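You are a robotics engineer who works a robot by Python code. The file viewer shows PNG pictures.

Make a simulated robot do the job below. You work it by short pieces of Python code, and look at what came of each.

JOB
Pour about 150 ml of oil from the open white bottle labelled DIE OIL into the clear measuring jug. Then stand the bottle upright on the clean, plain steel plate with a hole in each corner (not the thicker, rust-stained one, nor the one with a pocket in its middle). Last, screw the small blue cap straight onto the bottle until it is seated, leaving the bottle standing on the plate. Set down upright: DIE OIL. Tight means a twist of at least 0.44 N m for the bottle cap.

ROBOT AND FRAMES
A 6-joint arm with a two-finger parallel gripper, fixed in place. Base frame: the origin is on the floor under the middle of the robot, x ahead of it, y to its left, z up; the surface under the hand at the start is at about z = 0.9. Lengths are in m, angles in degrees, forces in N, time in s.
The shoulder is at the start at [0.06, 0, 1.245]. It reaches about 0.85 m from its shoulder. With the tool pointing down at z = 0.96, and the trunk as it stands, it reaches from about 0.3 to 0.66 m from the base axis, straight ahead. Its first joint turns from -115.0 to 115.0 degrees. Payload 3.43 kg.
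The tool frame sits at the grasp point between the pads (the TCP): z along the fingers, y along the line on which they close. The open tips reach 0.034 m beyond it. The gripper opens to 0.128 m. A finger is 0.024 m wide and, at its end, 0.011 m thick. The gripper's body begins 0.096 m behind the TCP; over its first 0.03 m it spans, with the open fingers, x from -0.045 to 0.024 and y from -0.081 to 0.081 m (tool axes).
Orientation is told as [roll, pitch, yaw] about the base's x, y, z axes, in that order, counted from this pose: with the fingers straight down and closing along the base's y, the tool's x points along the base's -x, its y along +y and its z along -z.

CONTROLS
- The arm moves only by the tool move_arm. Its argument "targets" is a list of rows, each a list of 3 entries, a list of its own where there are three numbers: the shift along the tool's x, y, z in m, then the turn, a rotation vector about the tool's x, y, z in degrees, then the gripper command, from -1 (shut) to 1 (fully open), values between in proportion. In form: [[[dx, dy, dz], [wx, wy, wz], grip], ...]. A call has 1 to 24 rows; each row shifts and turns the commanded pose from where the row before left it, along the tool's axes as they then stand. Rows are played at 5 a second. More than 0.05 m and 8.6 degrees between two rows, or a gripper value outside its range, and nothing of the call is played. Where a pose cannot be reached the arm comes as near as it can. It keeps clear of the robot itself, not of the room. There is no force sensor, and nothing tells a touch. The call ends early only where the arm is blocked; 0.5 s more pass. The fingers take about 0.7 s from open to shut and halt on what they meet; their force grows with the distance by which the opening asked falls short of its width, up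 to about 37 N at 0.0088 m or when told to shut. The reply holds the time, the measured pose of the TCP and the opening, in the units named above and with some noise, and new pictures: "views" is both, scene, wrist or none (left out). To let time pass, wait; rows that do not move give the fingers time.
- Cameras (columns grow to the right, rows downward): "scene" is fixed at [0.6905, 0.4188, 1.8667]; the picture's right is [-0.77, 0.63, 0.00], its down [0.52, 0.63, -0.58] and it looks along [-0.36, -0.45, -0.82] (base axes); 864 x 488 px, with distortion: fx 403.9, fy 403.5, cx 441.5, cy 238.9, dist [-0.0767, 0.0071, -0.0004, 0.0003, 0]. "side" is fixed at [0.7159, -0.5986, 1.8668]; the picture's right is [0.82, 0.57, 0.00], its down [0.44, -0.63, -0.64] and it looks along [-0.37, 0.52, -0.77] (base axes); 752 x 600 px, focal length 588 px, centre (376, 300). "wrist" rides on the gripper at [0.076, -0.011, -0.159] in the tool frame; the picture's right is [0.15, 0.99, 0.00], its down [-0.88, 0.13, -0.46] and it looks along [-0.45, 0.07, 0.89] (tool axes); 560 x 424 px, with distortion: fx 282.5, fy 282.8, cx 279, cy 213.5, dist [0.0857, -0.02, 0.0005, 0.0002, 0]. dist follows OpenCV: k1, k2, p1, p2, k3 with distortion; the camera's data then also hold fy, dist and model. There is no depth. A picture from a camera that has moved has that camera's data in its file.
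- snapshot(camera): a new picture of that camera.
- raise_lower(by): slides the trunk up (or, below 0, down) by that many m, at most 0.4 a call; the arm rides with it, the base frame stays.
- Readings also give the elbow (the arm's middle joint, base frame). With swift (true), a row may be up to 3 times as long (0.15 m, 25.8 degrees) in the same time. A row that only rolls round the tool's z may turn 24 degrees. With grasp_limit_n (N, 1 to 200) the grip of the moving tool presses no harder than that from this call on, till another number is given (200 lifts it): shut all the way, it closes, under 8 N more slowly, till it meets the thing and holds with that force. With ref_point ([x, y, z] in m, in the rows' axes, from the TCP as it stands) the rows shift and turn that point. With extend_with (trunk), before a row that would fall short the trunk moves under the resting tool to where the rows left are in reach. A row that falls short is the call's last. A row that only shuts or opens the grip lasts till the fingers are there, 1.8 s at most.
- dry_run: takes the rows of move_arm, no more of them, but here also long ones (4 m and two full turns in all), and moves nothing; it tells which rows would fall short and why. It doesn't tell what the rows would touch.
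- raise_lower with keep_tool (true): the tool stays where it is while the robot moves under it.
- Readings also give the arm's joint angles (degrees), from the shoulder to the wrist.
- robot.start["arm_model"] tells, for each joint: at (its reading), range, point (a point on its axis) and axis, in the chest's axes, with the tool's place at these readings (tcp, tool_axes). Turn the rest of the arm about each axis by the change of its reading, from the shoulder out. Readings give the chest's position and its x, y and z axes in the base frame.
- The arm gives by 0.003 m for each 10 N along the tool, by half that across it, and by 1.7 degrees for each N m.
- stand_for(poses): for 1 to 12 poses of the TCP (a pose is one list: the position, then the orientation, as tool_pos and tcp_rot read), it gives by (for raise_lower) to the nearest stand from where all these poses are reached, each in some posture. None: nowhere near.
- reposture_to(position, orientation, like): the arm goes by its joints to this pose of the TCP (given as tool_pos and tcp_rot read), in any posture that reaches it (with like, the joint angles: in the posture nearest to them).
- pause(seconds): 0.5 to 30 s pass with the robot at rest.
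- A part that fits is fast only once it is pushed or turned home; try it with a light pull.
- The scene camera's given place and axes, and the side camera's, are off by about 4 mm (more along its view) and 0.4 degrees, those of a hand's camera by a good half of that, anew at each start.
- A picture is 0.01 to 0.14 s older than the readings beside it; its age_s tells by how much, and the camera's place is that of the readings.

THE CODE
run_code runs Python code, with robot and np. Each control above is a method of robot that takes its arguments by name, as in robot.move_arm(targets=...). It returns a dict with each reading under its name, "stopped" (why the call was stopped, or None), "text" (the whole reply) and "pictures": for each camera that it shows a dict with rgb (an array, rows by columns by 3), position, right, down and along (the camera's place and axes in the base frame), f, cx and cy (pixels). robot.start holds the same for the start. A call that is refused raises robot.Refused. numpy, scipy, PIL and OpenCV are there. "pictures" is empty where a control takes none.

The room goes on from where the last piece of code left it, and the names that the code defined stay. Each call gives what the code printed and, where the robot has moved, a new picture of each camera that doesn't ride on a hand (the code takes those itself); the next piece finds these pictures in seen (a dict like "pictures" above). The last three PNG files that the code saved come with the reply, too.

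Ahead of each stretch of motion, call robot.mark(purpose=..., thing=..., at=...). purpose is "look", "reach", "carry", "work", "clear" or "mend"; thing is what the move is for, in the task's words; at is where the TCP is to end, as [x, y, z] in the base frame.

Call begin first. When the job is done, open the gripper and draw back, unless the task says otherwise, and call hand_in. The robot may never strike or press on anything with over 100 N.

Request:
begin()

```text
The code runs in /workdir/runs/start0.
time_s: 0.0
tool_pos: [0.261, 0.2669, 1.349]
tcp_rot: [0.0, 0.0, 0.0]
finger_gap: 0.1277
joint angles: [-53.1, 0.2, 0.0, 85.3, 0.0, 94.5, 53.1]
elbow: [0.0814, 0.0268, 1.5416]
trunk travel left (down, up): [-0.925, 0.065]
chest position: [-0.0001, -0.0005, 1.2447]
chest axes: [[1.0, 0.0, 0.0], [0.0, 1.0, 0.0], [0.0, 0.0, 1.0]]
at 0 s; pictures: scene, side
```

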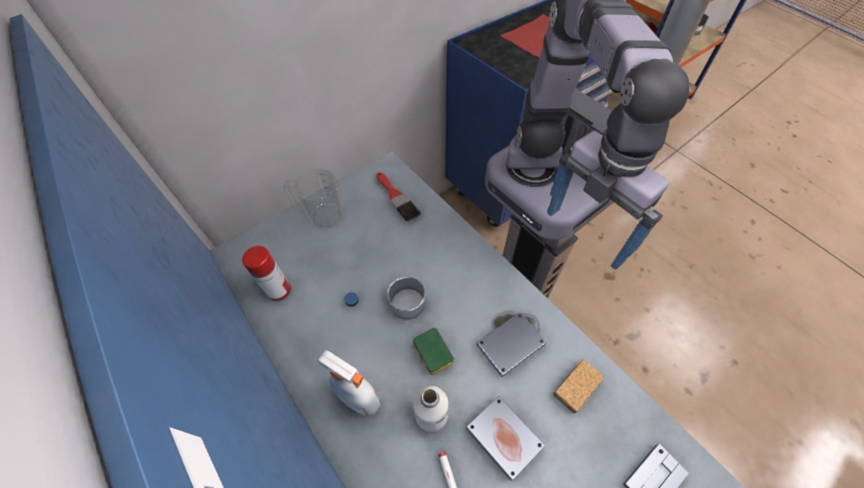

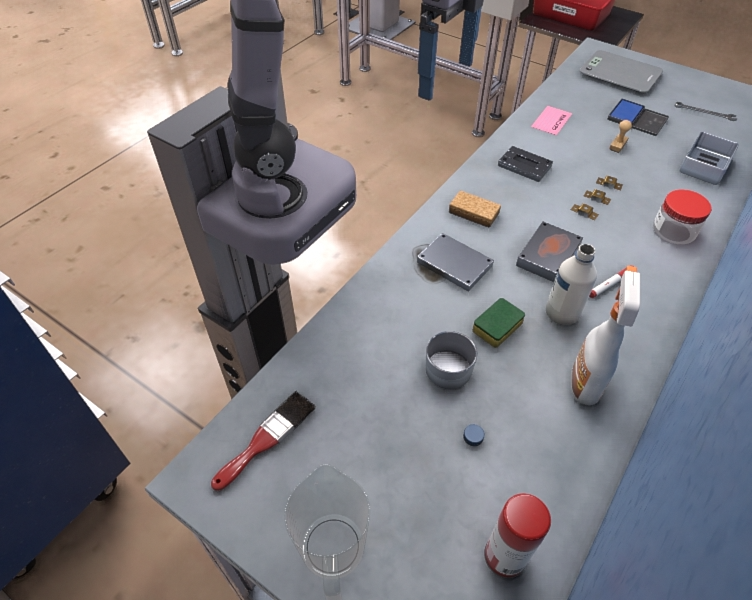

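```python
import cv2, json
from PIL import Image
s=robot.start
print(s.keys())
for k,v in s.items():
    if k not in('pictures',): print(k, v)
for c,p in s['pictures'].items():
    print(c,{k:(v if k!='rgb' else v.shape) for k,v in p.items()})
w=robot.snapshot(camera='wrist')
print(w['text'])
for c,p in w['pictures'].items():
    print(c,{k:(v if k!='rgb' else v.shape) for k,v in p.items()})
Image.fromarray(w['pictures']['wrist']['rgb']).resize((1120,848),Image.LANCZOS).save('w0.png')
Image.fromarray(s['pictures']['scene']['rgb']).crop((220,140,700,488)).resize((1440,1044),Image.LANCZOS).save('sc.png')
Image.fromarray(s['pictures']['side']['rgb']).crop((260,180,700,600)).resize((1320,1260),Image.LANCZOS).save('sd.png')
```

```text
dict_keys(['stopped', 'text', 'time_s', 'tool_pos', 'tcp_rot', 'finger_gap', 'joint angles', 'elbow', 'trunk travel left (down, up)', 'chest position', 'chest axes', 'pictures', 'arm_model'])
stopped None
text time_s: 0.0
tool_pos: [0.261, 0.2669, 1.349]
tcp_rot: [0.0, 0.0, 0.0]
finger_gap: 0.1277
joint angles: [-53.1, 0.2, 0.0, 85.3, 0.0, 94.5, 53.1]
elbow: [0.0814, 0.0268, 1.5416]
trunk travel left (down, up): [-0.925, 0.065]
chest position: [-0.0001, -0.0005, 1.2447]
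chest axes: [[1.0, 0.0, 0.0], [0.0, 1.0, 0.0], [0.0, 0.0, 1.0]]
time_s 0.0
tool_pos [0.261, 0.2669, 1.349]
tcp_rot [0.0, 0.0, 0.0]
finger_gap 0.1277
joint angles [-53.1, 0.2, 0.0, 85.3, 0.0, 94.5, 53.1]
elbow [0.0814, 0.0268, 1.5416]
trunk travel left (down, up) [-0.925, 0.065]
chest position [-0.0001, -0.0005, 1.2447]
chest axes [[1.0, 0.0, 0.0], [0.0, 1.0, 0.0], [0.0, 0.0, 1.0]]
arm_model {'at': [-53.11, 0.23, 0.0, 85.32, 0.0, 94.45, 53.1], 'range': [[-112.0, 112.0], [-18.0, 155.0], [0.0, 0.0], [2.0, 147.0], [-164.0, 164.0], [-115.0, 115.0], [-172.0, 172.0]], 'point': [[0.06, 0.0, -0.1], [0.06, 0.0, 0.0], [0.0602, 0.0003, 0.0891], [0.0817, 0.029, 0.2969], [0.1381, 0.1041, 0.3393], [0.2614, 0.2684, 0.3553], [0.2614, 0.2684, 0.2853]], 'axis': [[0.0, 0.0, -1.0], [-0.7998, 0.6003, 0.0], [0.0, 0.0, 0.0], [-0.7998, 0.6003, 0.0], [0.5985, 0.7974, 0.0776], [-0.7998, 0.6003, -0.0001], [0.0, -0.0001, -1.0]], 'slides': [False, False, False, False, False, False, False], 'tcp': [0.2614, 0.2684, 0.1043], 'tool_axes': [[-1.0, -0.0001, 0.0], [-0.0001, 1.0, -0.0001], [0.0, -0.0001, -1.0]]}
scene {'position': array([0.6905, 0.4188, 1.8667]), 'right': array([-0.7744,  0.6328,  0.    ]), 'down': array([ 0.5171,  0.6328, -0.5763]), 'along': array([-0.3647, -0.4463, -0.8172]), 'f': 403.9, 'cx': 441.5, 'cy': 238.9, 'fy': 403.5, 'dist': array([-0.0767,  0.0071, -0.0004,  0.0003,  0.    ]), 'model': 'radial', 'age_s': 0.04, 'rgb': (488, 864, 3)}
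wrist {'position': array([0.1846, 0.2569, 1.5096]), 'right': array([-0.147 ,  0.9891, -0.002 ]), 'down': array([0.8807, 0.1318, 0.455 ]), 'along': array([ 0.4503,  0.0651, -0.8905]), 'f': 282.5, 'cx': 279.0, 'cy': 213.5, 'fy': 282.8, 'dist': array([ 0.0857, -0.02  ,  0.0005,  0.0002,  0.    ]), 'model': 'radial', 'age_s': 0.036, 'rgb': (424, 560, 3)}
side {'position': array([ 0.7159, -0.5986,  1.8668]), 'right': array([0.8197, 0.5728, 0.    ]), 'down': array([ 0.4406, -0.6305, -0.639 ]), 'along': array([-0.366 ,  0.5238, -0.7692]), 'f': 588.1, 'cx': 376.0, 'cy': 300.0, 'age_s': 0.022, 'rgb': (600, 752, 3)}
taken
wrist {'position': array([0.1846, 0.2569, 1.5096]), 'right': array([-0.147 ,  0.9891, -0.002 ]), 'down': array([0.8807, 0.1318, 0.455 ]), 'along': array([ 0.4503,  0.0651, -0.8905]), 'f': 282.5, 'cx': 279.0, 'cy': 213.5, 'fy': 282.8, 'dist': array([ 0.0857, -0.02  ,  0.0005,  0.0002,  0.    ]), 'model': 'radial', 'age_s': 0.036, 'rgb': (424, 560, 3)}
at 0 s; pictures: w0.png, sc.png, sd.png
```

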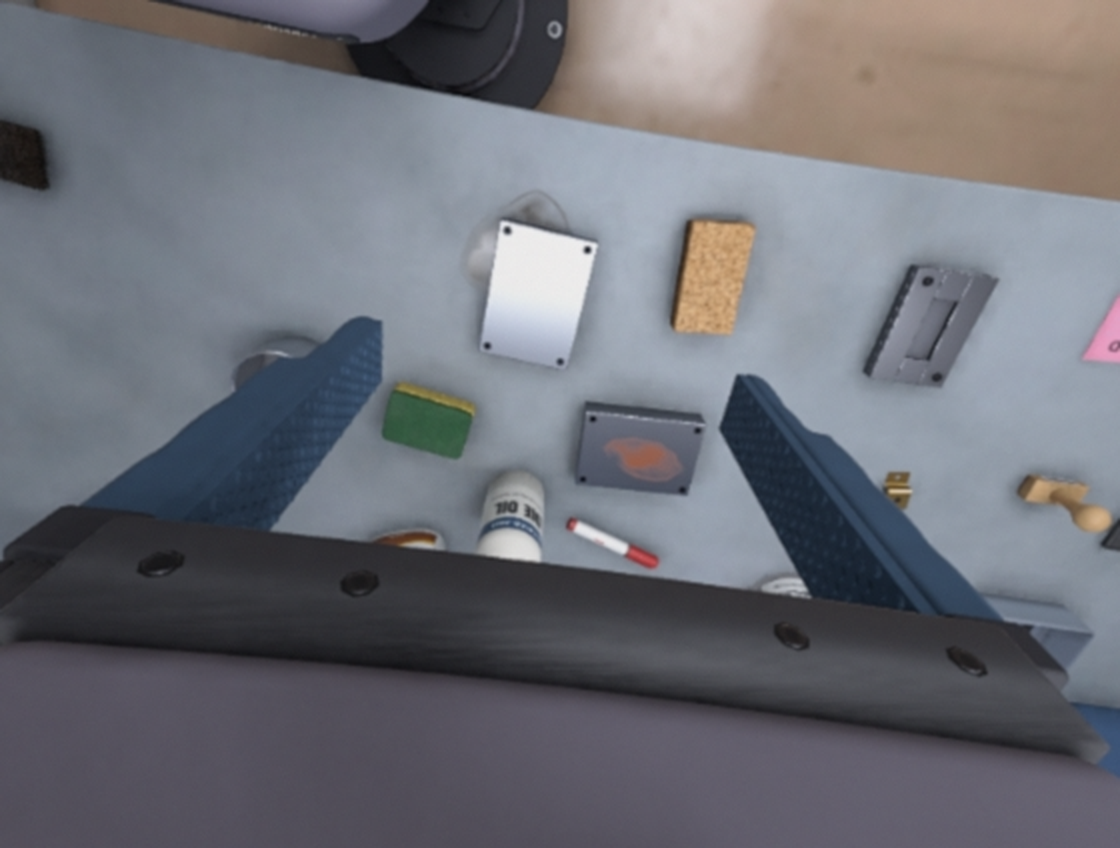

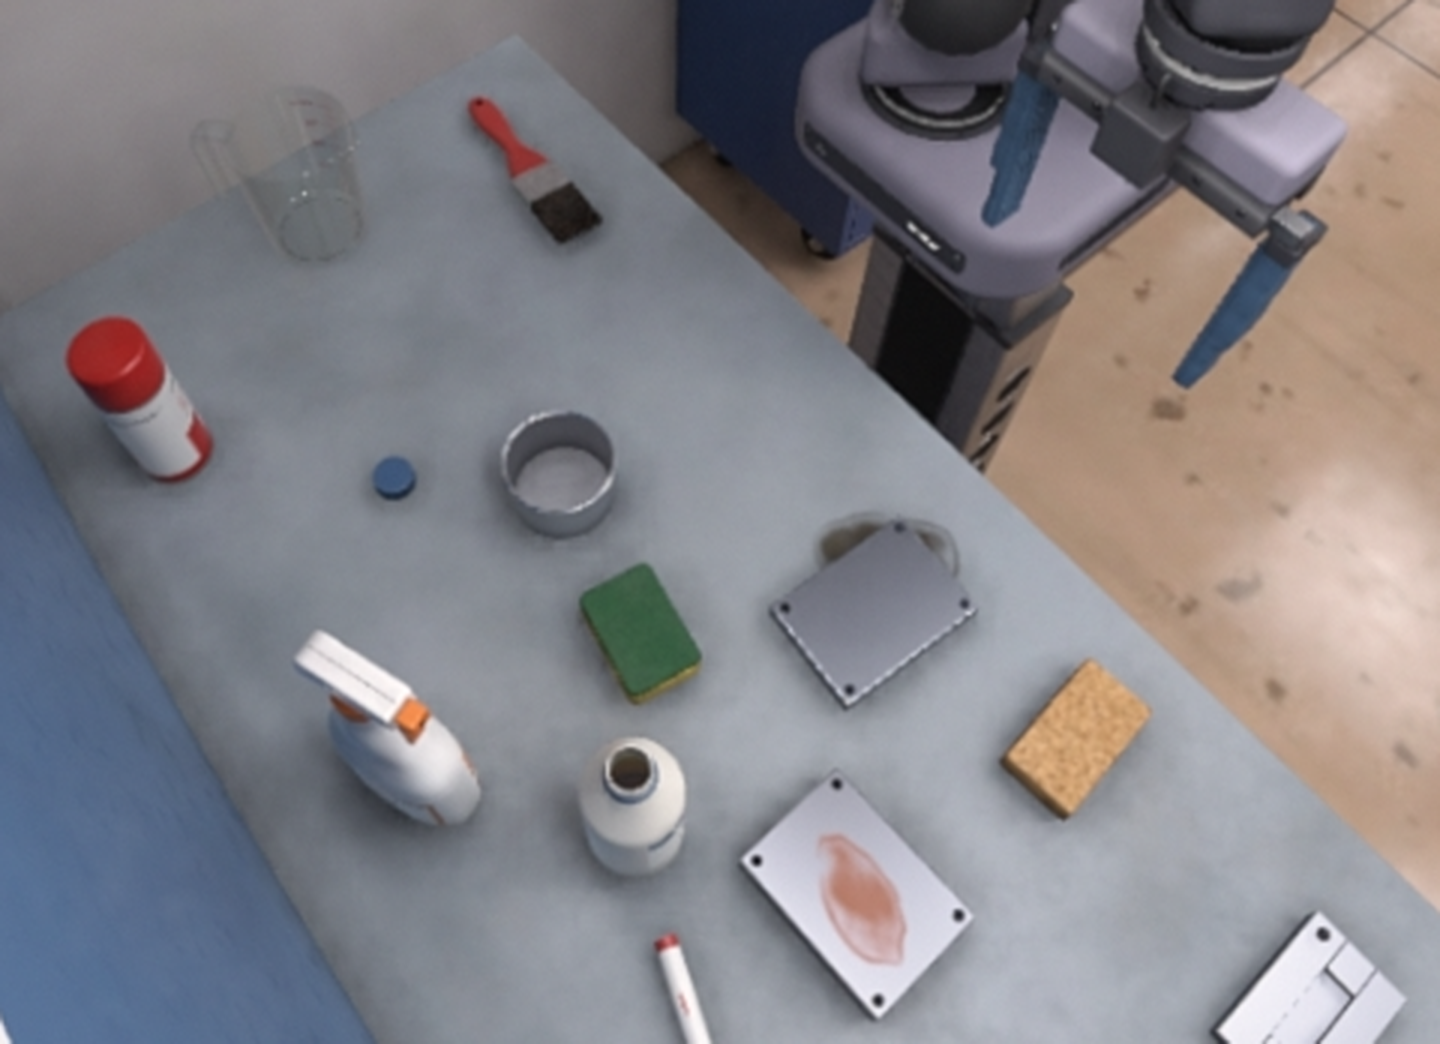

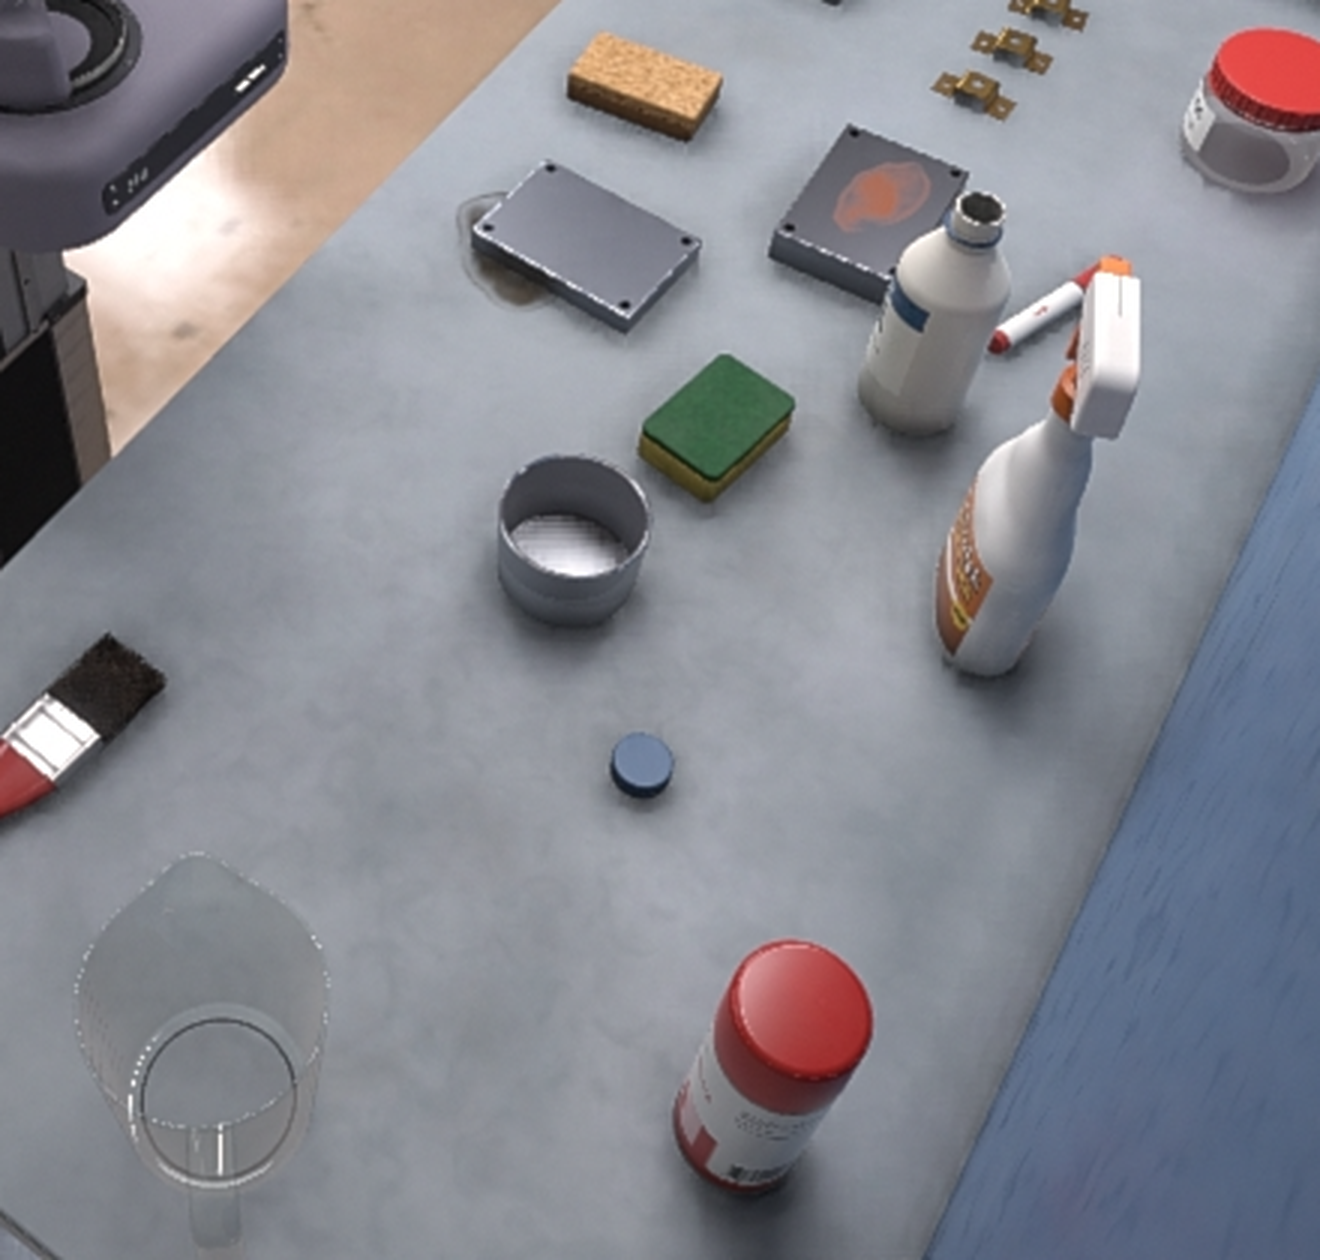

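```python
from scipy.spatial.transform import Rotation as Rot
from scipy.optimize import least_squares
np.set_printoptions(precision=4,suppress=True,linewidth=160)
def camR(p):
    M=np.array([p['right'],p['down'],p['along']],float)
    U,_,V=np.linalg.svd(M); return U@V
def camK(p): return np.array([[p['f'],0,p['cx']],[0,p.get('fy',p['f']),p['cy']],[0,0,1.]])
def camD(p): return np.array(p.get('dist',np.zeros(5)),float)
def proj(p,X):
    X=np.atleast_2d(np.array(X,float)); Y=(X-p['position'])@camR(p).T
    x=Y[:,0]/Y[:,2]; y=Y[:,1]/Y[:,2]; k1,k2,p1,p2,k3=camD(p); r2=x*x+y*y
    g=1+k1*r2+k2*r2**2+k3*r2**3
    xd=x*g+2*p1*x*y+p2*(r2+2*x*x); yd=y*g+p1*(r2+2*y*y)+2*p2*x*y
    return np.c_[p['f']*xd+p['cx'],p.get('fy',p['f'])*yd+p['cy']]
def ray(p,uv):
    n=cv2.undistortPointsIter(np.array(uv,float).reshape(-1,1,2),camK(p),camD(p),None,None,(3,50,1e-9)).reshape(-1,2)
    d=np.c_[n,np.ones(len(n))]@camR(p); d/=np.linalg.norm(d,axis=1)[:,None]
    return d if len(d)>1 else d[0]
def onz(p,uv,z):
    d=np.atleast_2d(ray(p,uv)); X=p['position']+d*((z-p['position'][2])/d[:,2])[:,None]
    return X if len(X)>1 else X[0]
def tri(obs):
    A=np.zeros((3,3));b=np.zeros(3)
    for p,uv in obs:
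        d=ray(p,uv);M=np.eye(3)-np.outer(d,d);A+=M;b+=M@p['position']
    X=np.linalg.solve(A,b)
    return X,[np.round(proj(p,X)[0]-uv,1) for p,uv in obs]
def avg(cam,n=8):
    ps=[robot.snapshot(camera=cam)['pictures'][cam] for _ in range(n)]
    p=dict(ps[-1]); p['rgb']=np.mean([q['rgb'].astype(float) for q in ps],0); 
    p['position']=np.mean([q['position'] for q in ps],0)
    for k in('right','down','along'): p[k]=np.mean([q[k] for q in ps],0)
    return p
def crop(p,box,sc,name=None,pts=None,gain=None,grid=10):
    x0,y0,x1,y1=box
    a=np.asarray(p['rgb'],float)[y0:y1,x0:x1]
    if gain: a=(a-a.mean())*gain+128
    im=cv2.resize(np.clip(a,0,255).astype(np.float32),None,fx=sc,fy=sc,interpolation=cv2.INTER_CUBIC)
    im=np.ascontiguousarray(np.clip(im,0,255).astype(np.uint8))
    f=lambda u,v:(int(round((u-x0+.5)*sc-.5)),int(round((v-y0+.5)*sc-.5)))
    if grid:
        for u in range((x0//grid+1)*grid,x1,grid):
            a_=f(u,y0); cv2.line(im,(a_[0],0),(a_[0],8),(255,255,0),1); cv2.putText(im,str(u),(a_[0]-12,20),0,.4,(255,255,0),1)
        for v in range((y0//grid+1)*grid,y1,grid):
            a_=f(x0,v); cv2.line(im,(0,a_[1]),(8,a_[1]),(255,255,0),1); cv2.putText(im,str(v),(10,a_[1]+4),0,.4,(255,255,0),1)
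    if pts is not None:
        for u,v in pts: cv2.circle(im,f(u,v),1,(255,0,0),-1)
    if name: Image.fromarray(im).save(name)
    return im
SC=avg('scene');SD=avg('side');W0=avg('wrist')
a=crop(SC,(400,370,470,445),12); b=crop(SD,(535,235,610,335),9)
Image.fromarray(np.hstack([a,b])).save('b.png')
a=crop(SC,(275,160,355,235),12,gain=3); b=crop(SD,(270,450,390,600),6,gain=3)
Image.fromarray(np.hstack([a,b])).save('j.png')
a=crop(SC,(470,305,550,385),9); b=crop(SD,(410,220,500,300),9)
Image.fromarray(np.hstack([a,b])).save('p.png')
```

```text
at 0 s; pictures: b.png, j.png, p.png
```

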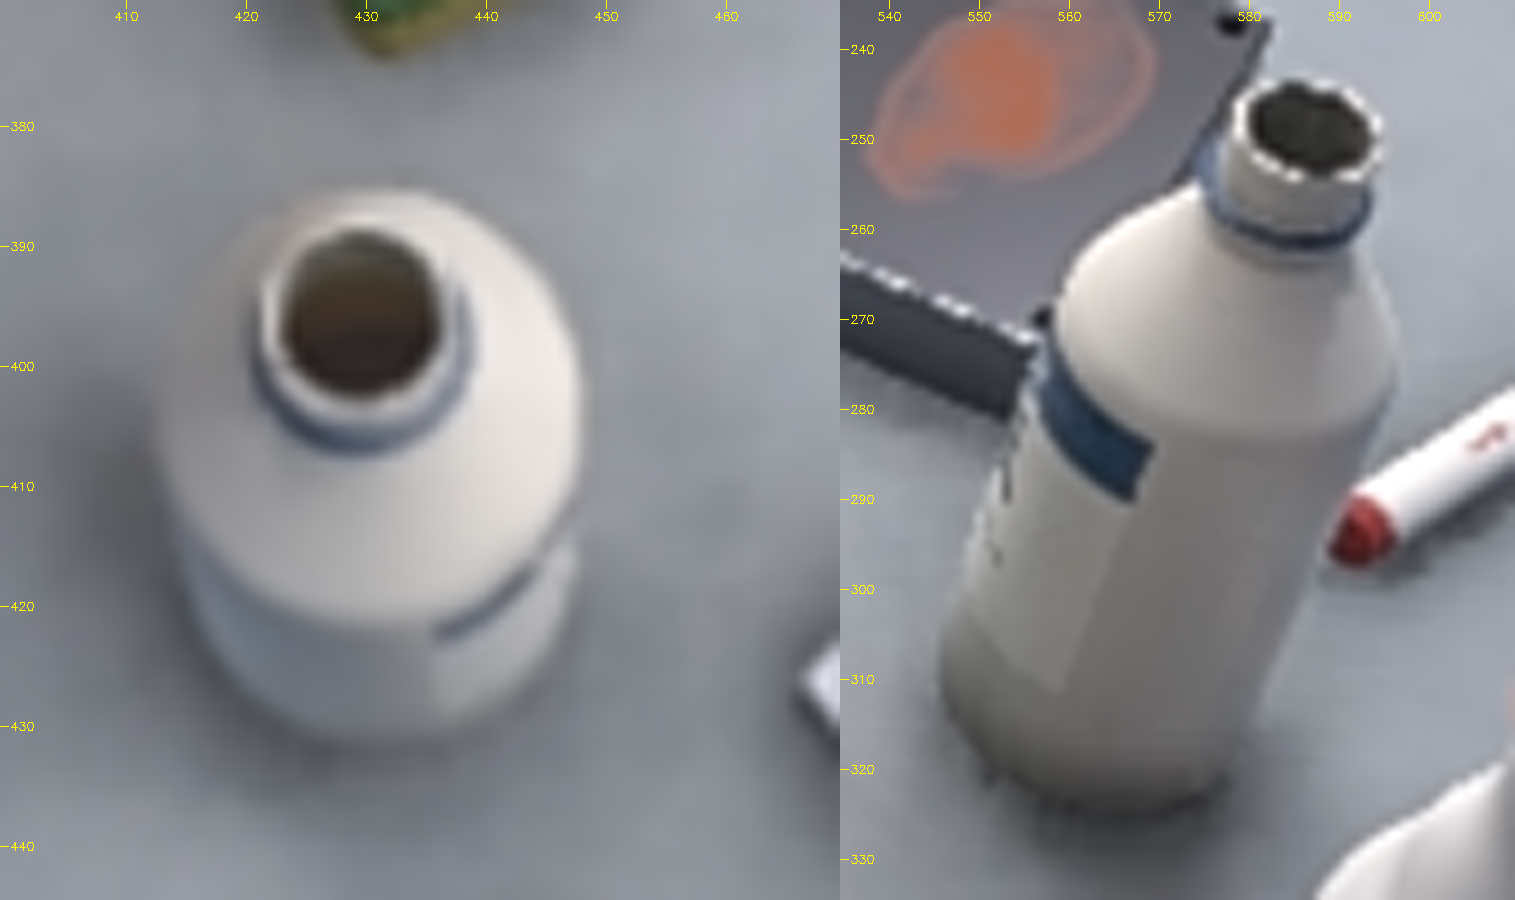

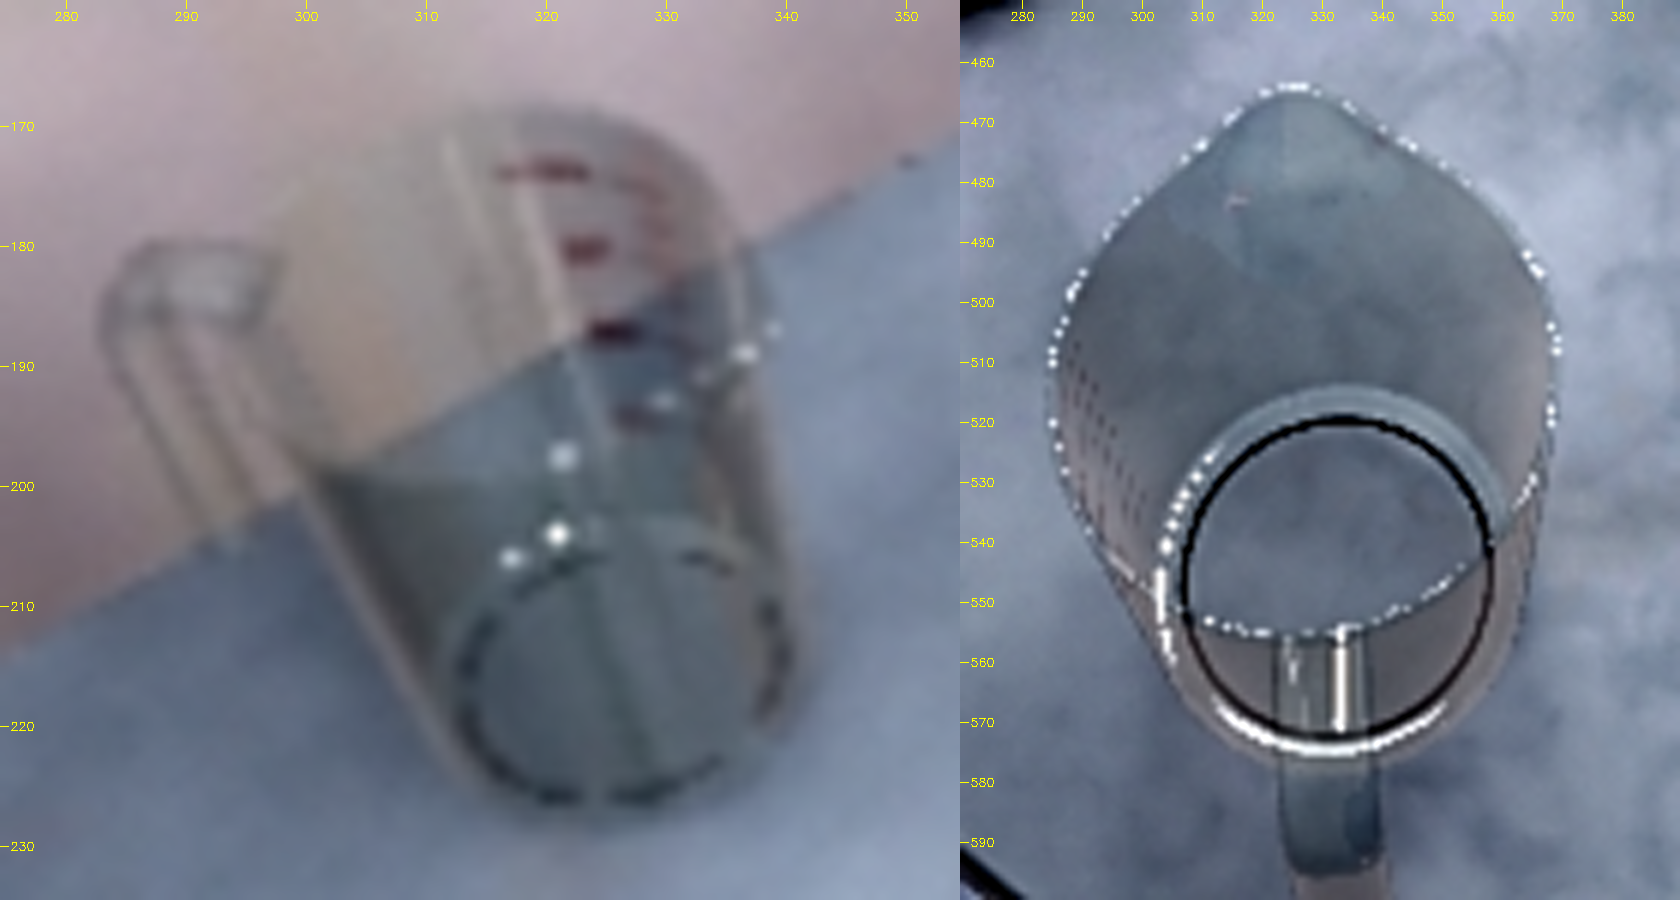

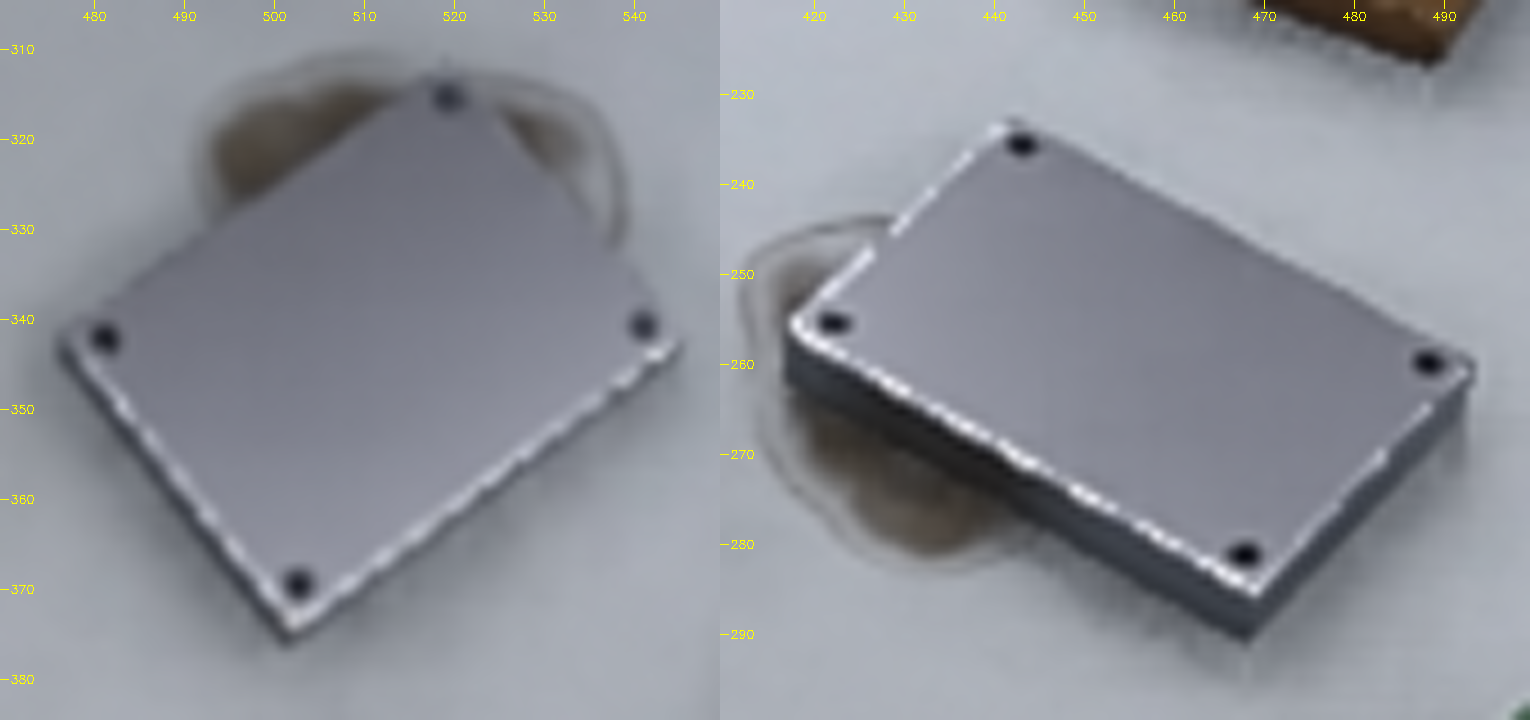

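```python
def blob(p,uv,r=3,dark=True):
    g=np.asarray(p['rgb'],float).mean(2); u,v=uv
    for _ in range(5):
        x0,y0=int(round(u)),int(round(v)); ys,xs=np.mgrid[y0-r:y0+r+1,x0-r:x0+r+1]
        a=g[ys,xs]; m=((xs-u)**2+(ys-v)**2)<=r*r
        lo=a[m].min(); hi=np.percentile(a[m],70); w=np.clip(hi-0.25*(hi-lo)-a,0,None)*m
        u,v=(w*xs).sum()/w.sum(),(w*ys).sum()/w.sum()
    return np.array([u,v])
L={'A':dict(sc=(519.3,315.3),sd=(422.2,255.4),w=(253.3,115)),
'B':dict(sc=(541,340.7),sd=(443,235.6),w=(293.3,124.5)),
'C':dict(sc=(502.6,369.4),sd=(488.2,259.8),w=(279.7,180.3)),
'D':dict(sc=(481.2,342.1),sd=(467.8,281.1),w=(243.3,172.5)),
'rA':dict(sc=(220+836/3-.33,140+784/3-.33),sd=(260+789/3-.33,180+228/3-.33),w=(295.3,209)),
'rB':dict(sc=(220+958/3-.33,140+915/3-.33),sd=(260+853/3-.33,180+132/3-.33),w=(348.5,215)),
'rC':dict(sc=(220+878/3-.33,140+1000/3-.33),sd=(260+955/3-.33,180+173/3-.33),w=(340.8,244)),
'rD':dict(sc=(220+756/3-.33,140+860/3-.33),w=(290.3,239.5)),
'pA':dict(sc=(220+1322/3-.33,140+934/3-.33),w=(463.5,140.3)),
}
C={'sc':SC,'sd':SD,'w':W0}
for k,d in L.items():
    for c in d: d[c]=blob(C[c],d[c])
    print(k,{c:np.round(v,1) for c,v in d.items()}); print('  ',*tri([(C[c],d[c]) for c in d]))
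    if 'sd' in d: print('   fixed',*tri([(C[c],d[c]) for c in ('sc','sd')]))
print('mouth',tri([(SC,(429.5,395.7)),(SD,(586.8,248.8))]))
print('jug bottom',tri([(SC,(326.5,215.7)),(SD,(332.7,546.3))]))
a=crop(SC,(336,284,366,314),24); b=crop(SD,(459,420,489,450),24)
Image.fromarray(np.hstack([a,b])).save('c.png')
crop(W0,(180,80,380,290),6,'w.png')
```

```text
A {'sc': array([519.3, 315.5]), 'sd': array([422.2, 255.5]), 'w': array([253.2, 114.8])}
   [0.2722 0.2143 0.9209] [array([-1. ,  2.1]), array([-0.7, -1.8]), array([-1.6, -1.3])]
   fixed [0.2712 0.2122 0.9207] [array([-1.3,  1.3]), array([-1.6, -1.4])]
B {'sc': array([541. , 340.8]), 'sd': array([443.1, 235.6]), 'w': array([293.3, 124.5])}
   [0.2785 0.2957 0.9211] [array([-0.9,  1.9]), array([-0.5, -1.6]), array([-1.4, -1.2])]
   fixed [0.2773 0.2939 0.9202] [array([-1.2,  1.2]), array([-1.3, -1.1])]
C {'sc': array([502.7, 369.5]), 'sd': array([488.3, 259.9]), 'w': array([279.7, 180.4])}
   [0.3997 0.2865 0.9206] [array([-1. ,  1.9]), array([-0.8, -1.6]), array([-1.2, -0.8])]
   fixed [0.3989 0.2849 0.9199] [array([-1.2,  1.2]), array([-1.5, -1.1])]
D {'sc': array([481.2, 342.1]), 'sd': array([467.9, 281.2]), 'w': array([243.2, 172.5])}
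   [0.3936 0.2048 0.9206] [array([-0.9,  2. ]), array([-0.9, -1.6]), array([-1.5, -0.9])]
   fixed [0.3929 0.2027 0.9207] [array([-1.3,  1.2]), array([-1.6, -1.2])]
rA {'sc': array([498.5, 400.9]), 'sd': array([522.7, 255.4]), 'w': array([296. , 209.1])}
   [0.4591 0.3331 0.9303] [array([-0.9,  1.8]), array([-0.8, -1.5]), array([-1.1, -0.8])]
   fixed [0.4585 0.3317 0.9293] [array([-1.2,  1.2]), array([-1.4, -1. ])]
rB {'sc': array([539. , 444.6]), 'sd': array([544.3, 223.9]), 'w': array([348.4, 214.9])}
   [0.4555 0.4544 0.9306] [array([-1.1,  1.7]), array([-0.6, -1.5]), array([-1. , -0.9])]
   fixed [0.4546 0.4536 0.9286] [array([-1.2,  1.2]), array([-1.3, -0.9])]
rC {'sc': array([512.2, 473. ]), 'sd': array([578. , 237.4]), 'w': array([340.7, 244.5])}
   [0.5372 0.457  0.9302] [array([-1. ,  1.8]), array([-0.8, -1.4]), array([-0.9, -0.7])]
   fixed [0.5366 0.456  0.9286] [array([-1.2,  1.2]), array([-1.4, -0.8])]
rD {'sc': array([471.8, 426.4]), 'w': array([291. , 239.2])}
   [0.5377 0.3359 0.938 ] [array([0.5, 0.3]), array([-0.5,  0.1])]
pA {'sc': array([660.5, 450.9]), 'w': array([463.4, 140.2])}
   [0.263  0.6337 0.9323] [array([-0.3, -0. ]), array([ 0.3, -0.1])]
mouth (array([0.5914, 0.2576, 1.088 ]), [array([-1.5,  1.4]), array([-1.8, -1. ])])
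jug bottom (array([ 0.4848, -0.3962,  0.9034]), [array([-1.6,  1.3]), array([-3.1, -2.5])])
at 0 s; pictures: c.png, w.png
```

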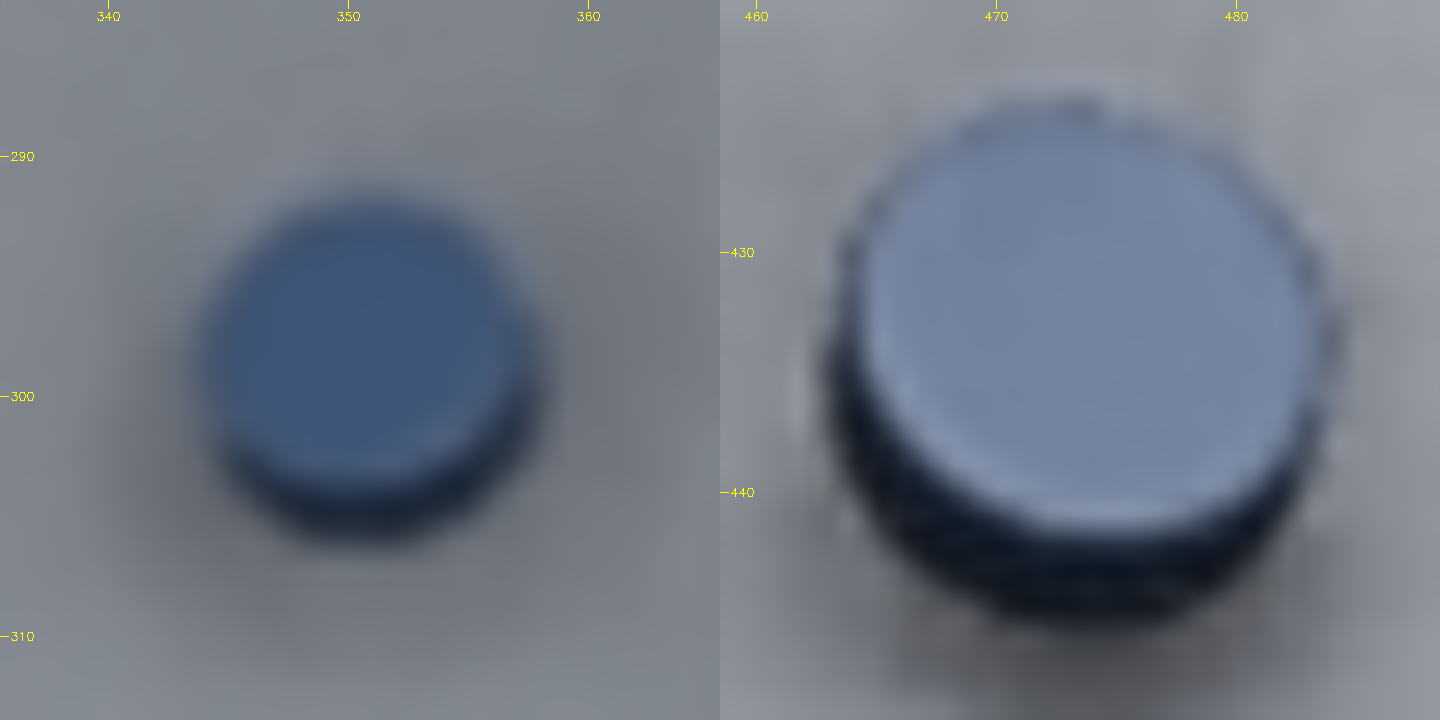

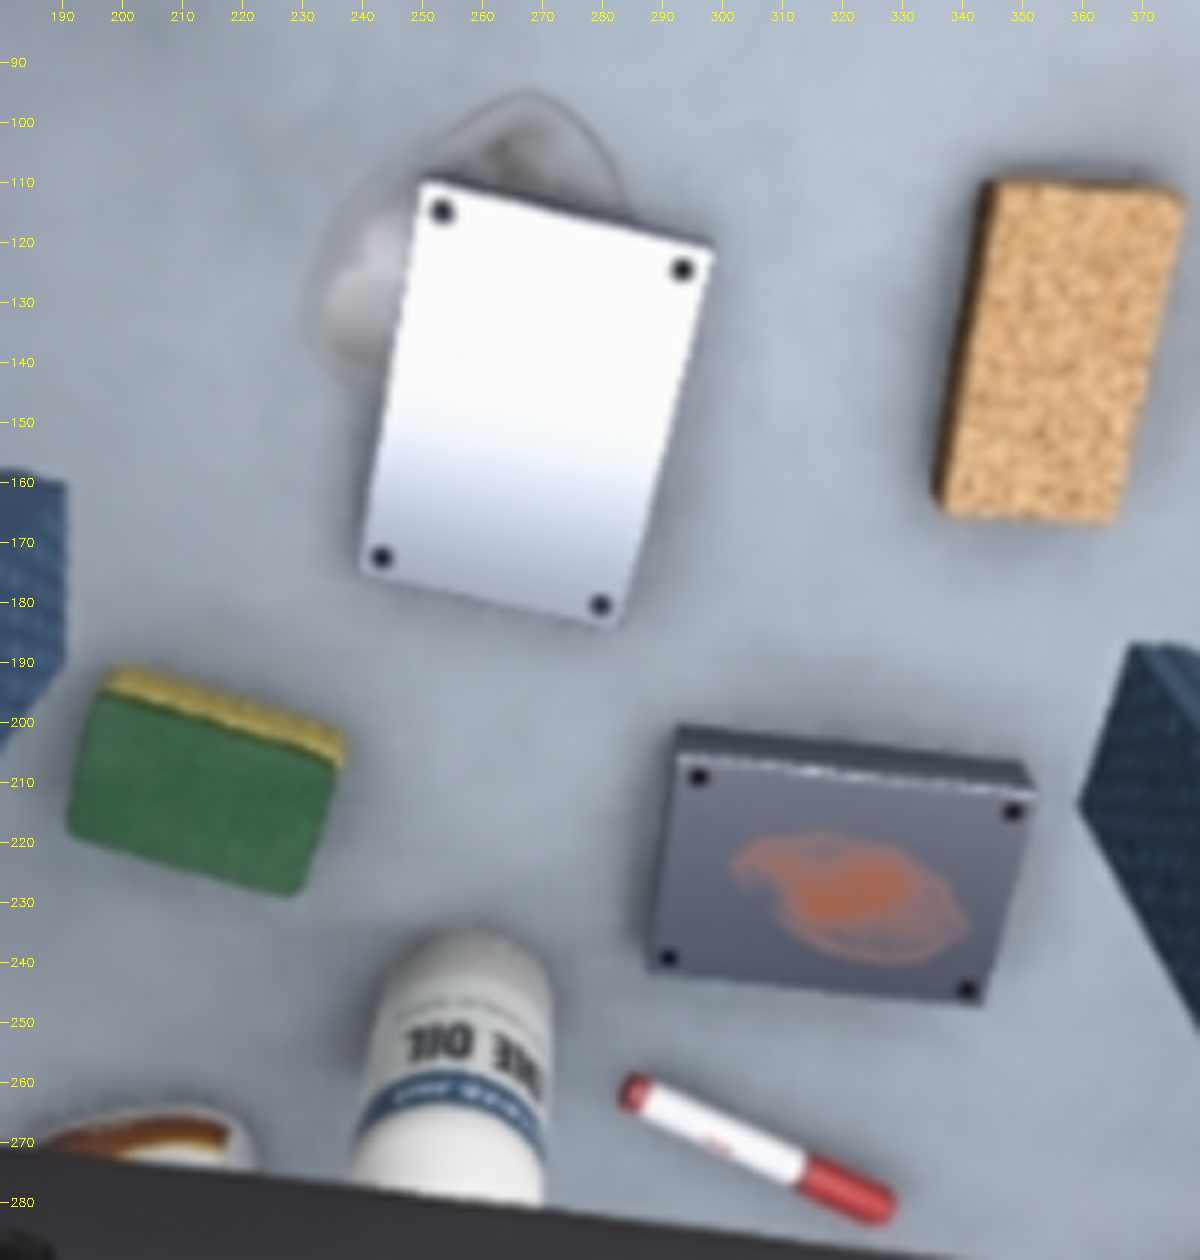

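```python
R0=np.diag([-1.,1,-1])
def rpy2R(r): return Rot.from_euler('xyz',r,degrees=True).as_matrix()@R0
def R2rpy(R): return Rot.from_matrix(R@R0.T).as_euler('xyz',degrees=True)
P0=np.array(s['tool_pos'])
tips=[P0+np.array([dx,sy*(0.0639+dy),-0.034]) for sy in(-1,1) for dx in(-.006,.006) for dy in(0,.011)]
a=crop(SC,(535,150,665,280),6,pts=proj(SC,tips)); b=crop(SD,(400,0,530,130),6,pts=proj(SD,tips))
Image.fromarray(np.hstack([a,b])).save('t.png')
crop(W0,(120,120,440,300),5,'w.png',pts=proj(W0,tips),grid=20)
a=crop(SC,(360,140,440,230),9); b=crop(SD,(200,385,320,495),7)
H=max(a.shape[0],b.shape[0]); pad=lambda a,H:np.pad(a,((0,H-a.shape[0]),(0,0),(0,0)))
def hs(*ims,name=None):
    H=max(a.shape[0] for a in ims); o=np.hstack([pad(a,H) for a in ims])
    if name: Image.fromarray(o).save(name)
    return o
hs(a,b,name='br.png')
```

```text
at 0 s; pictures: t.png, w.png, br.png
```

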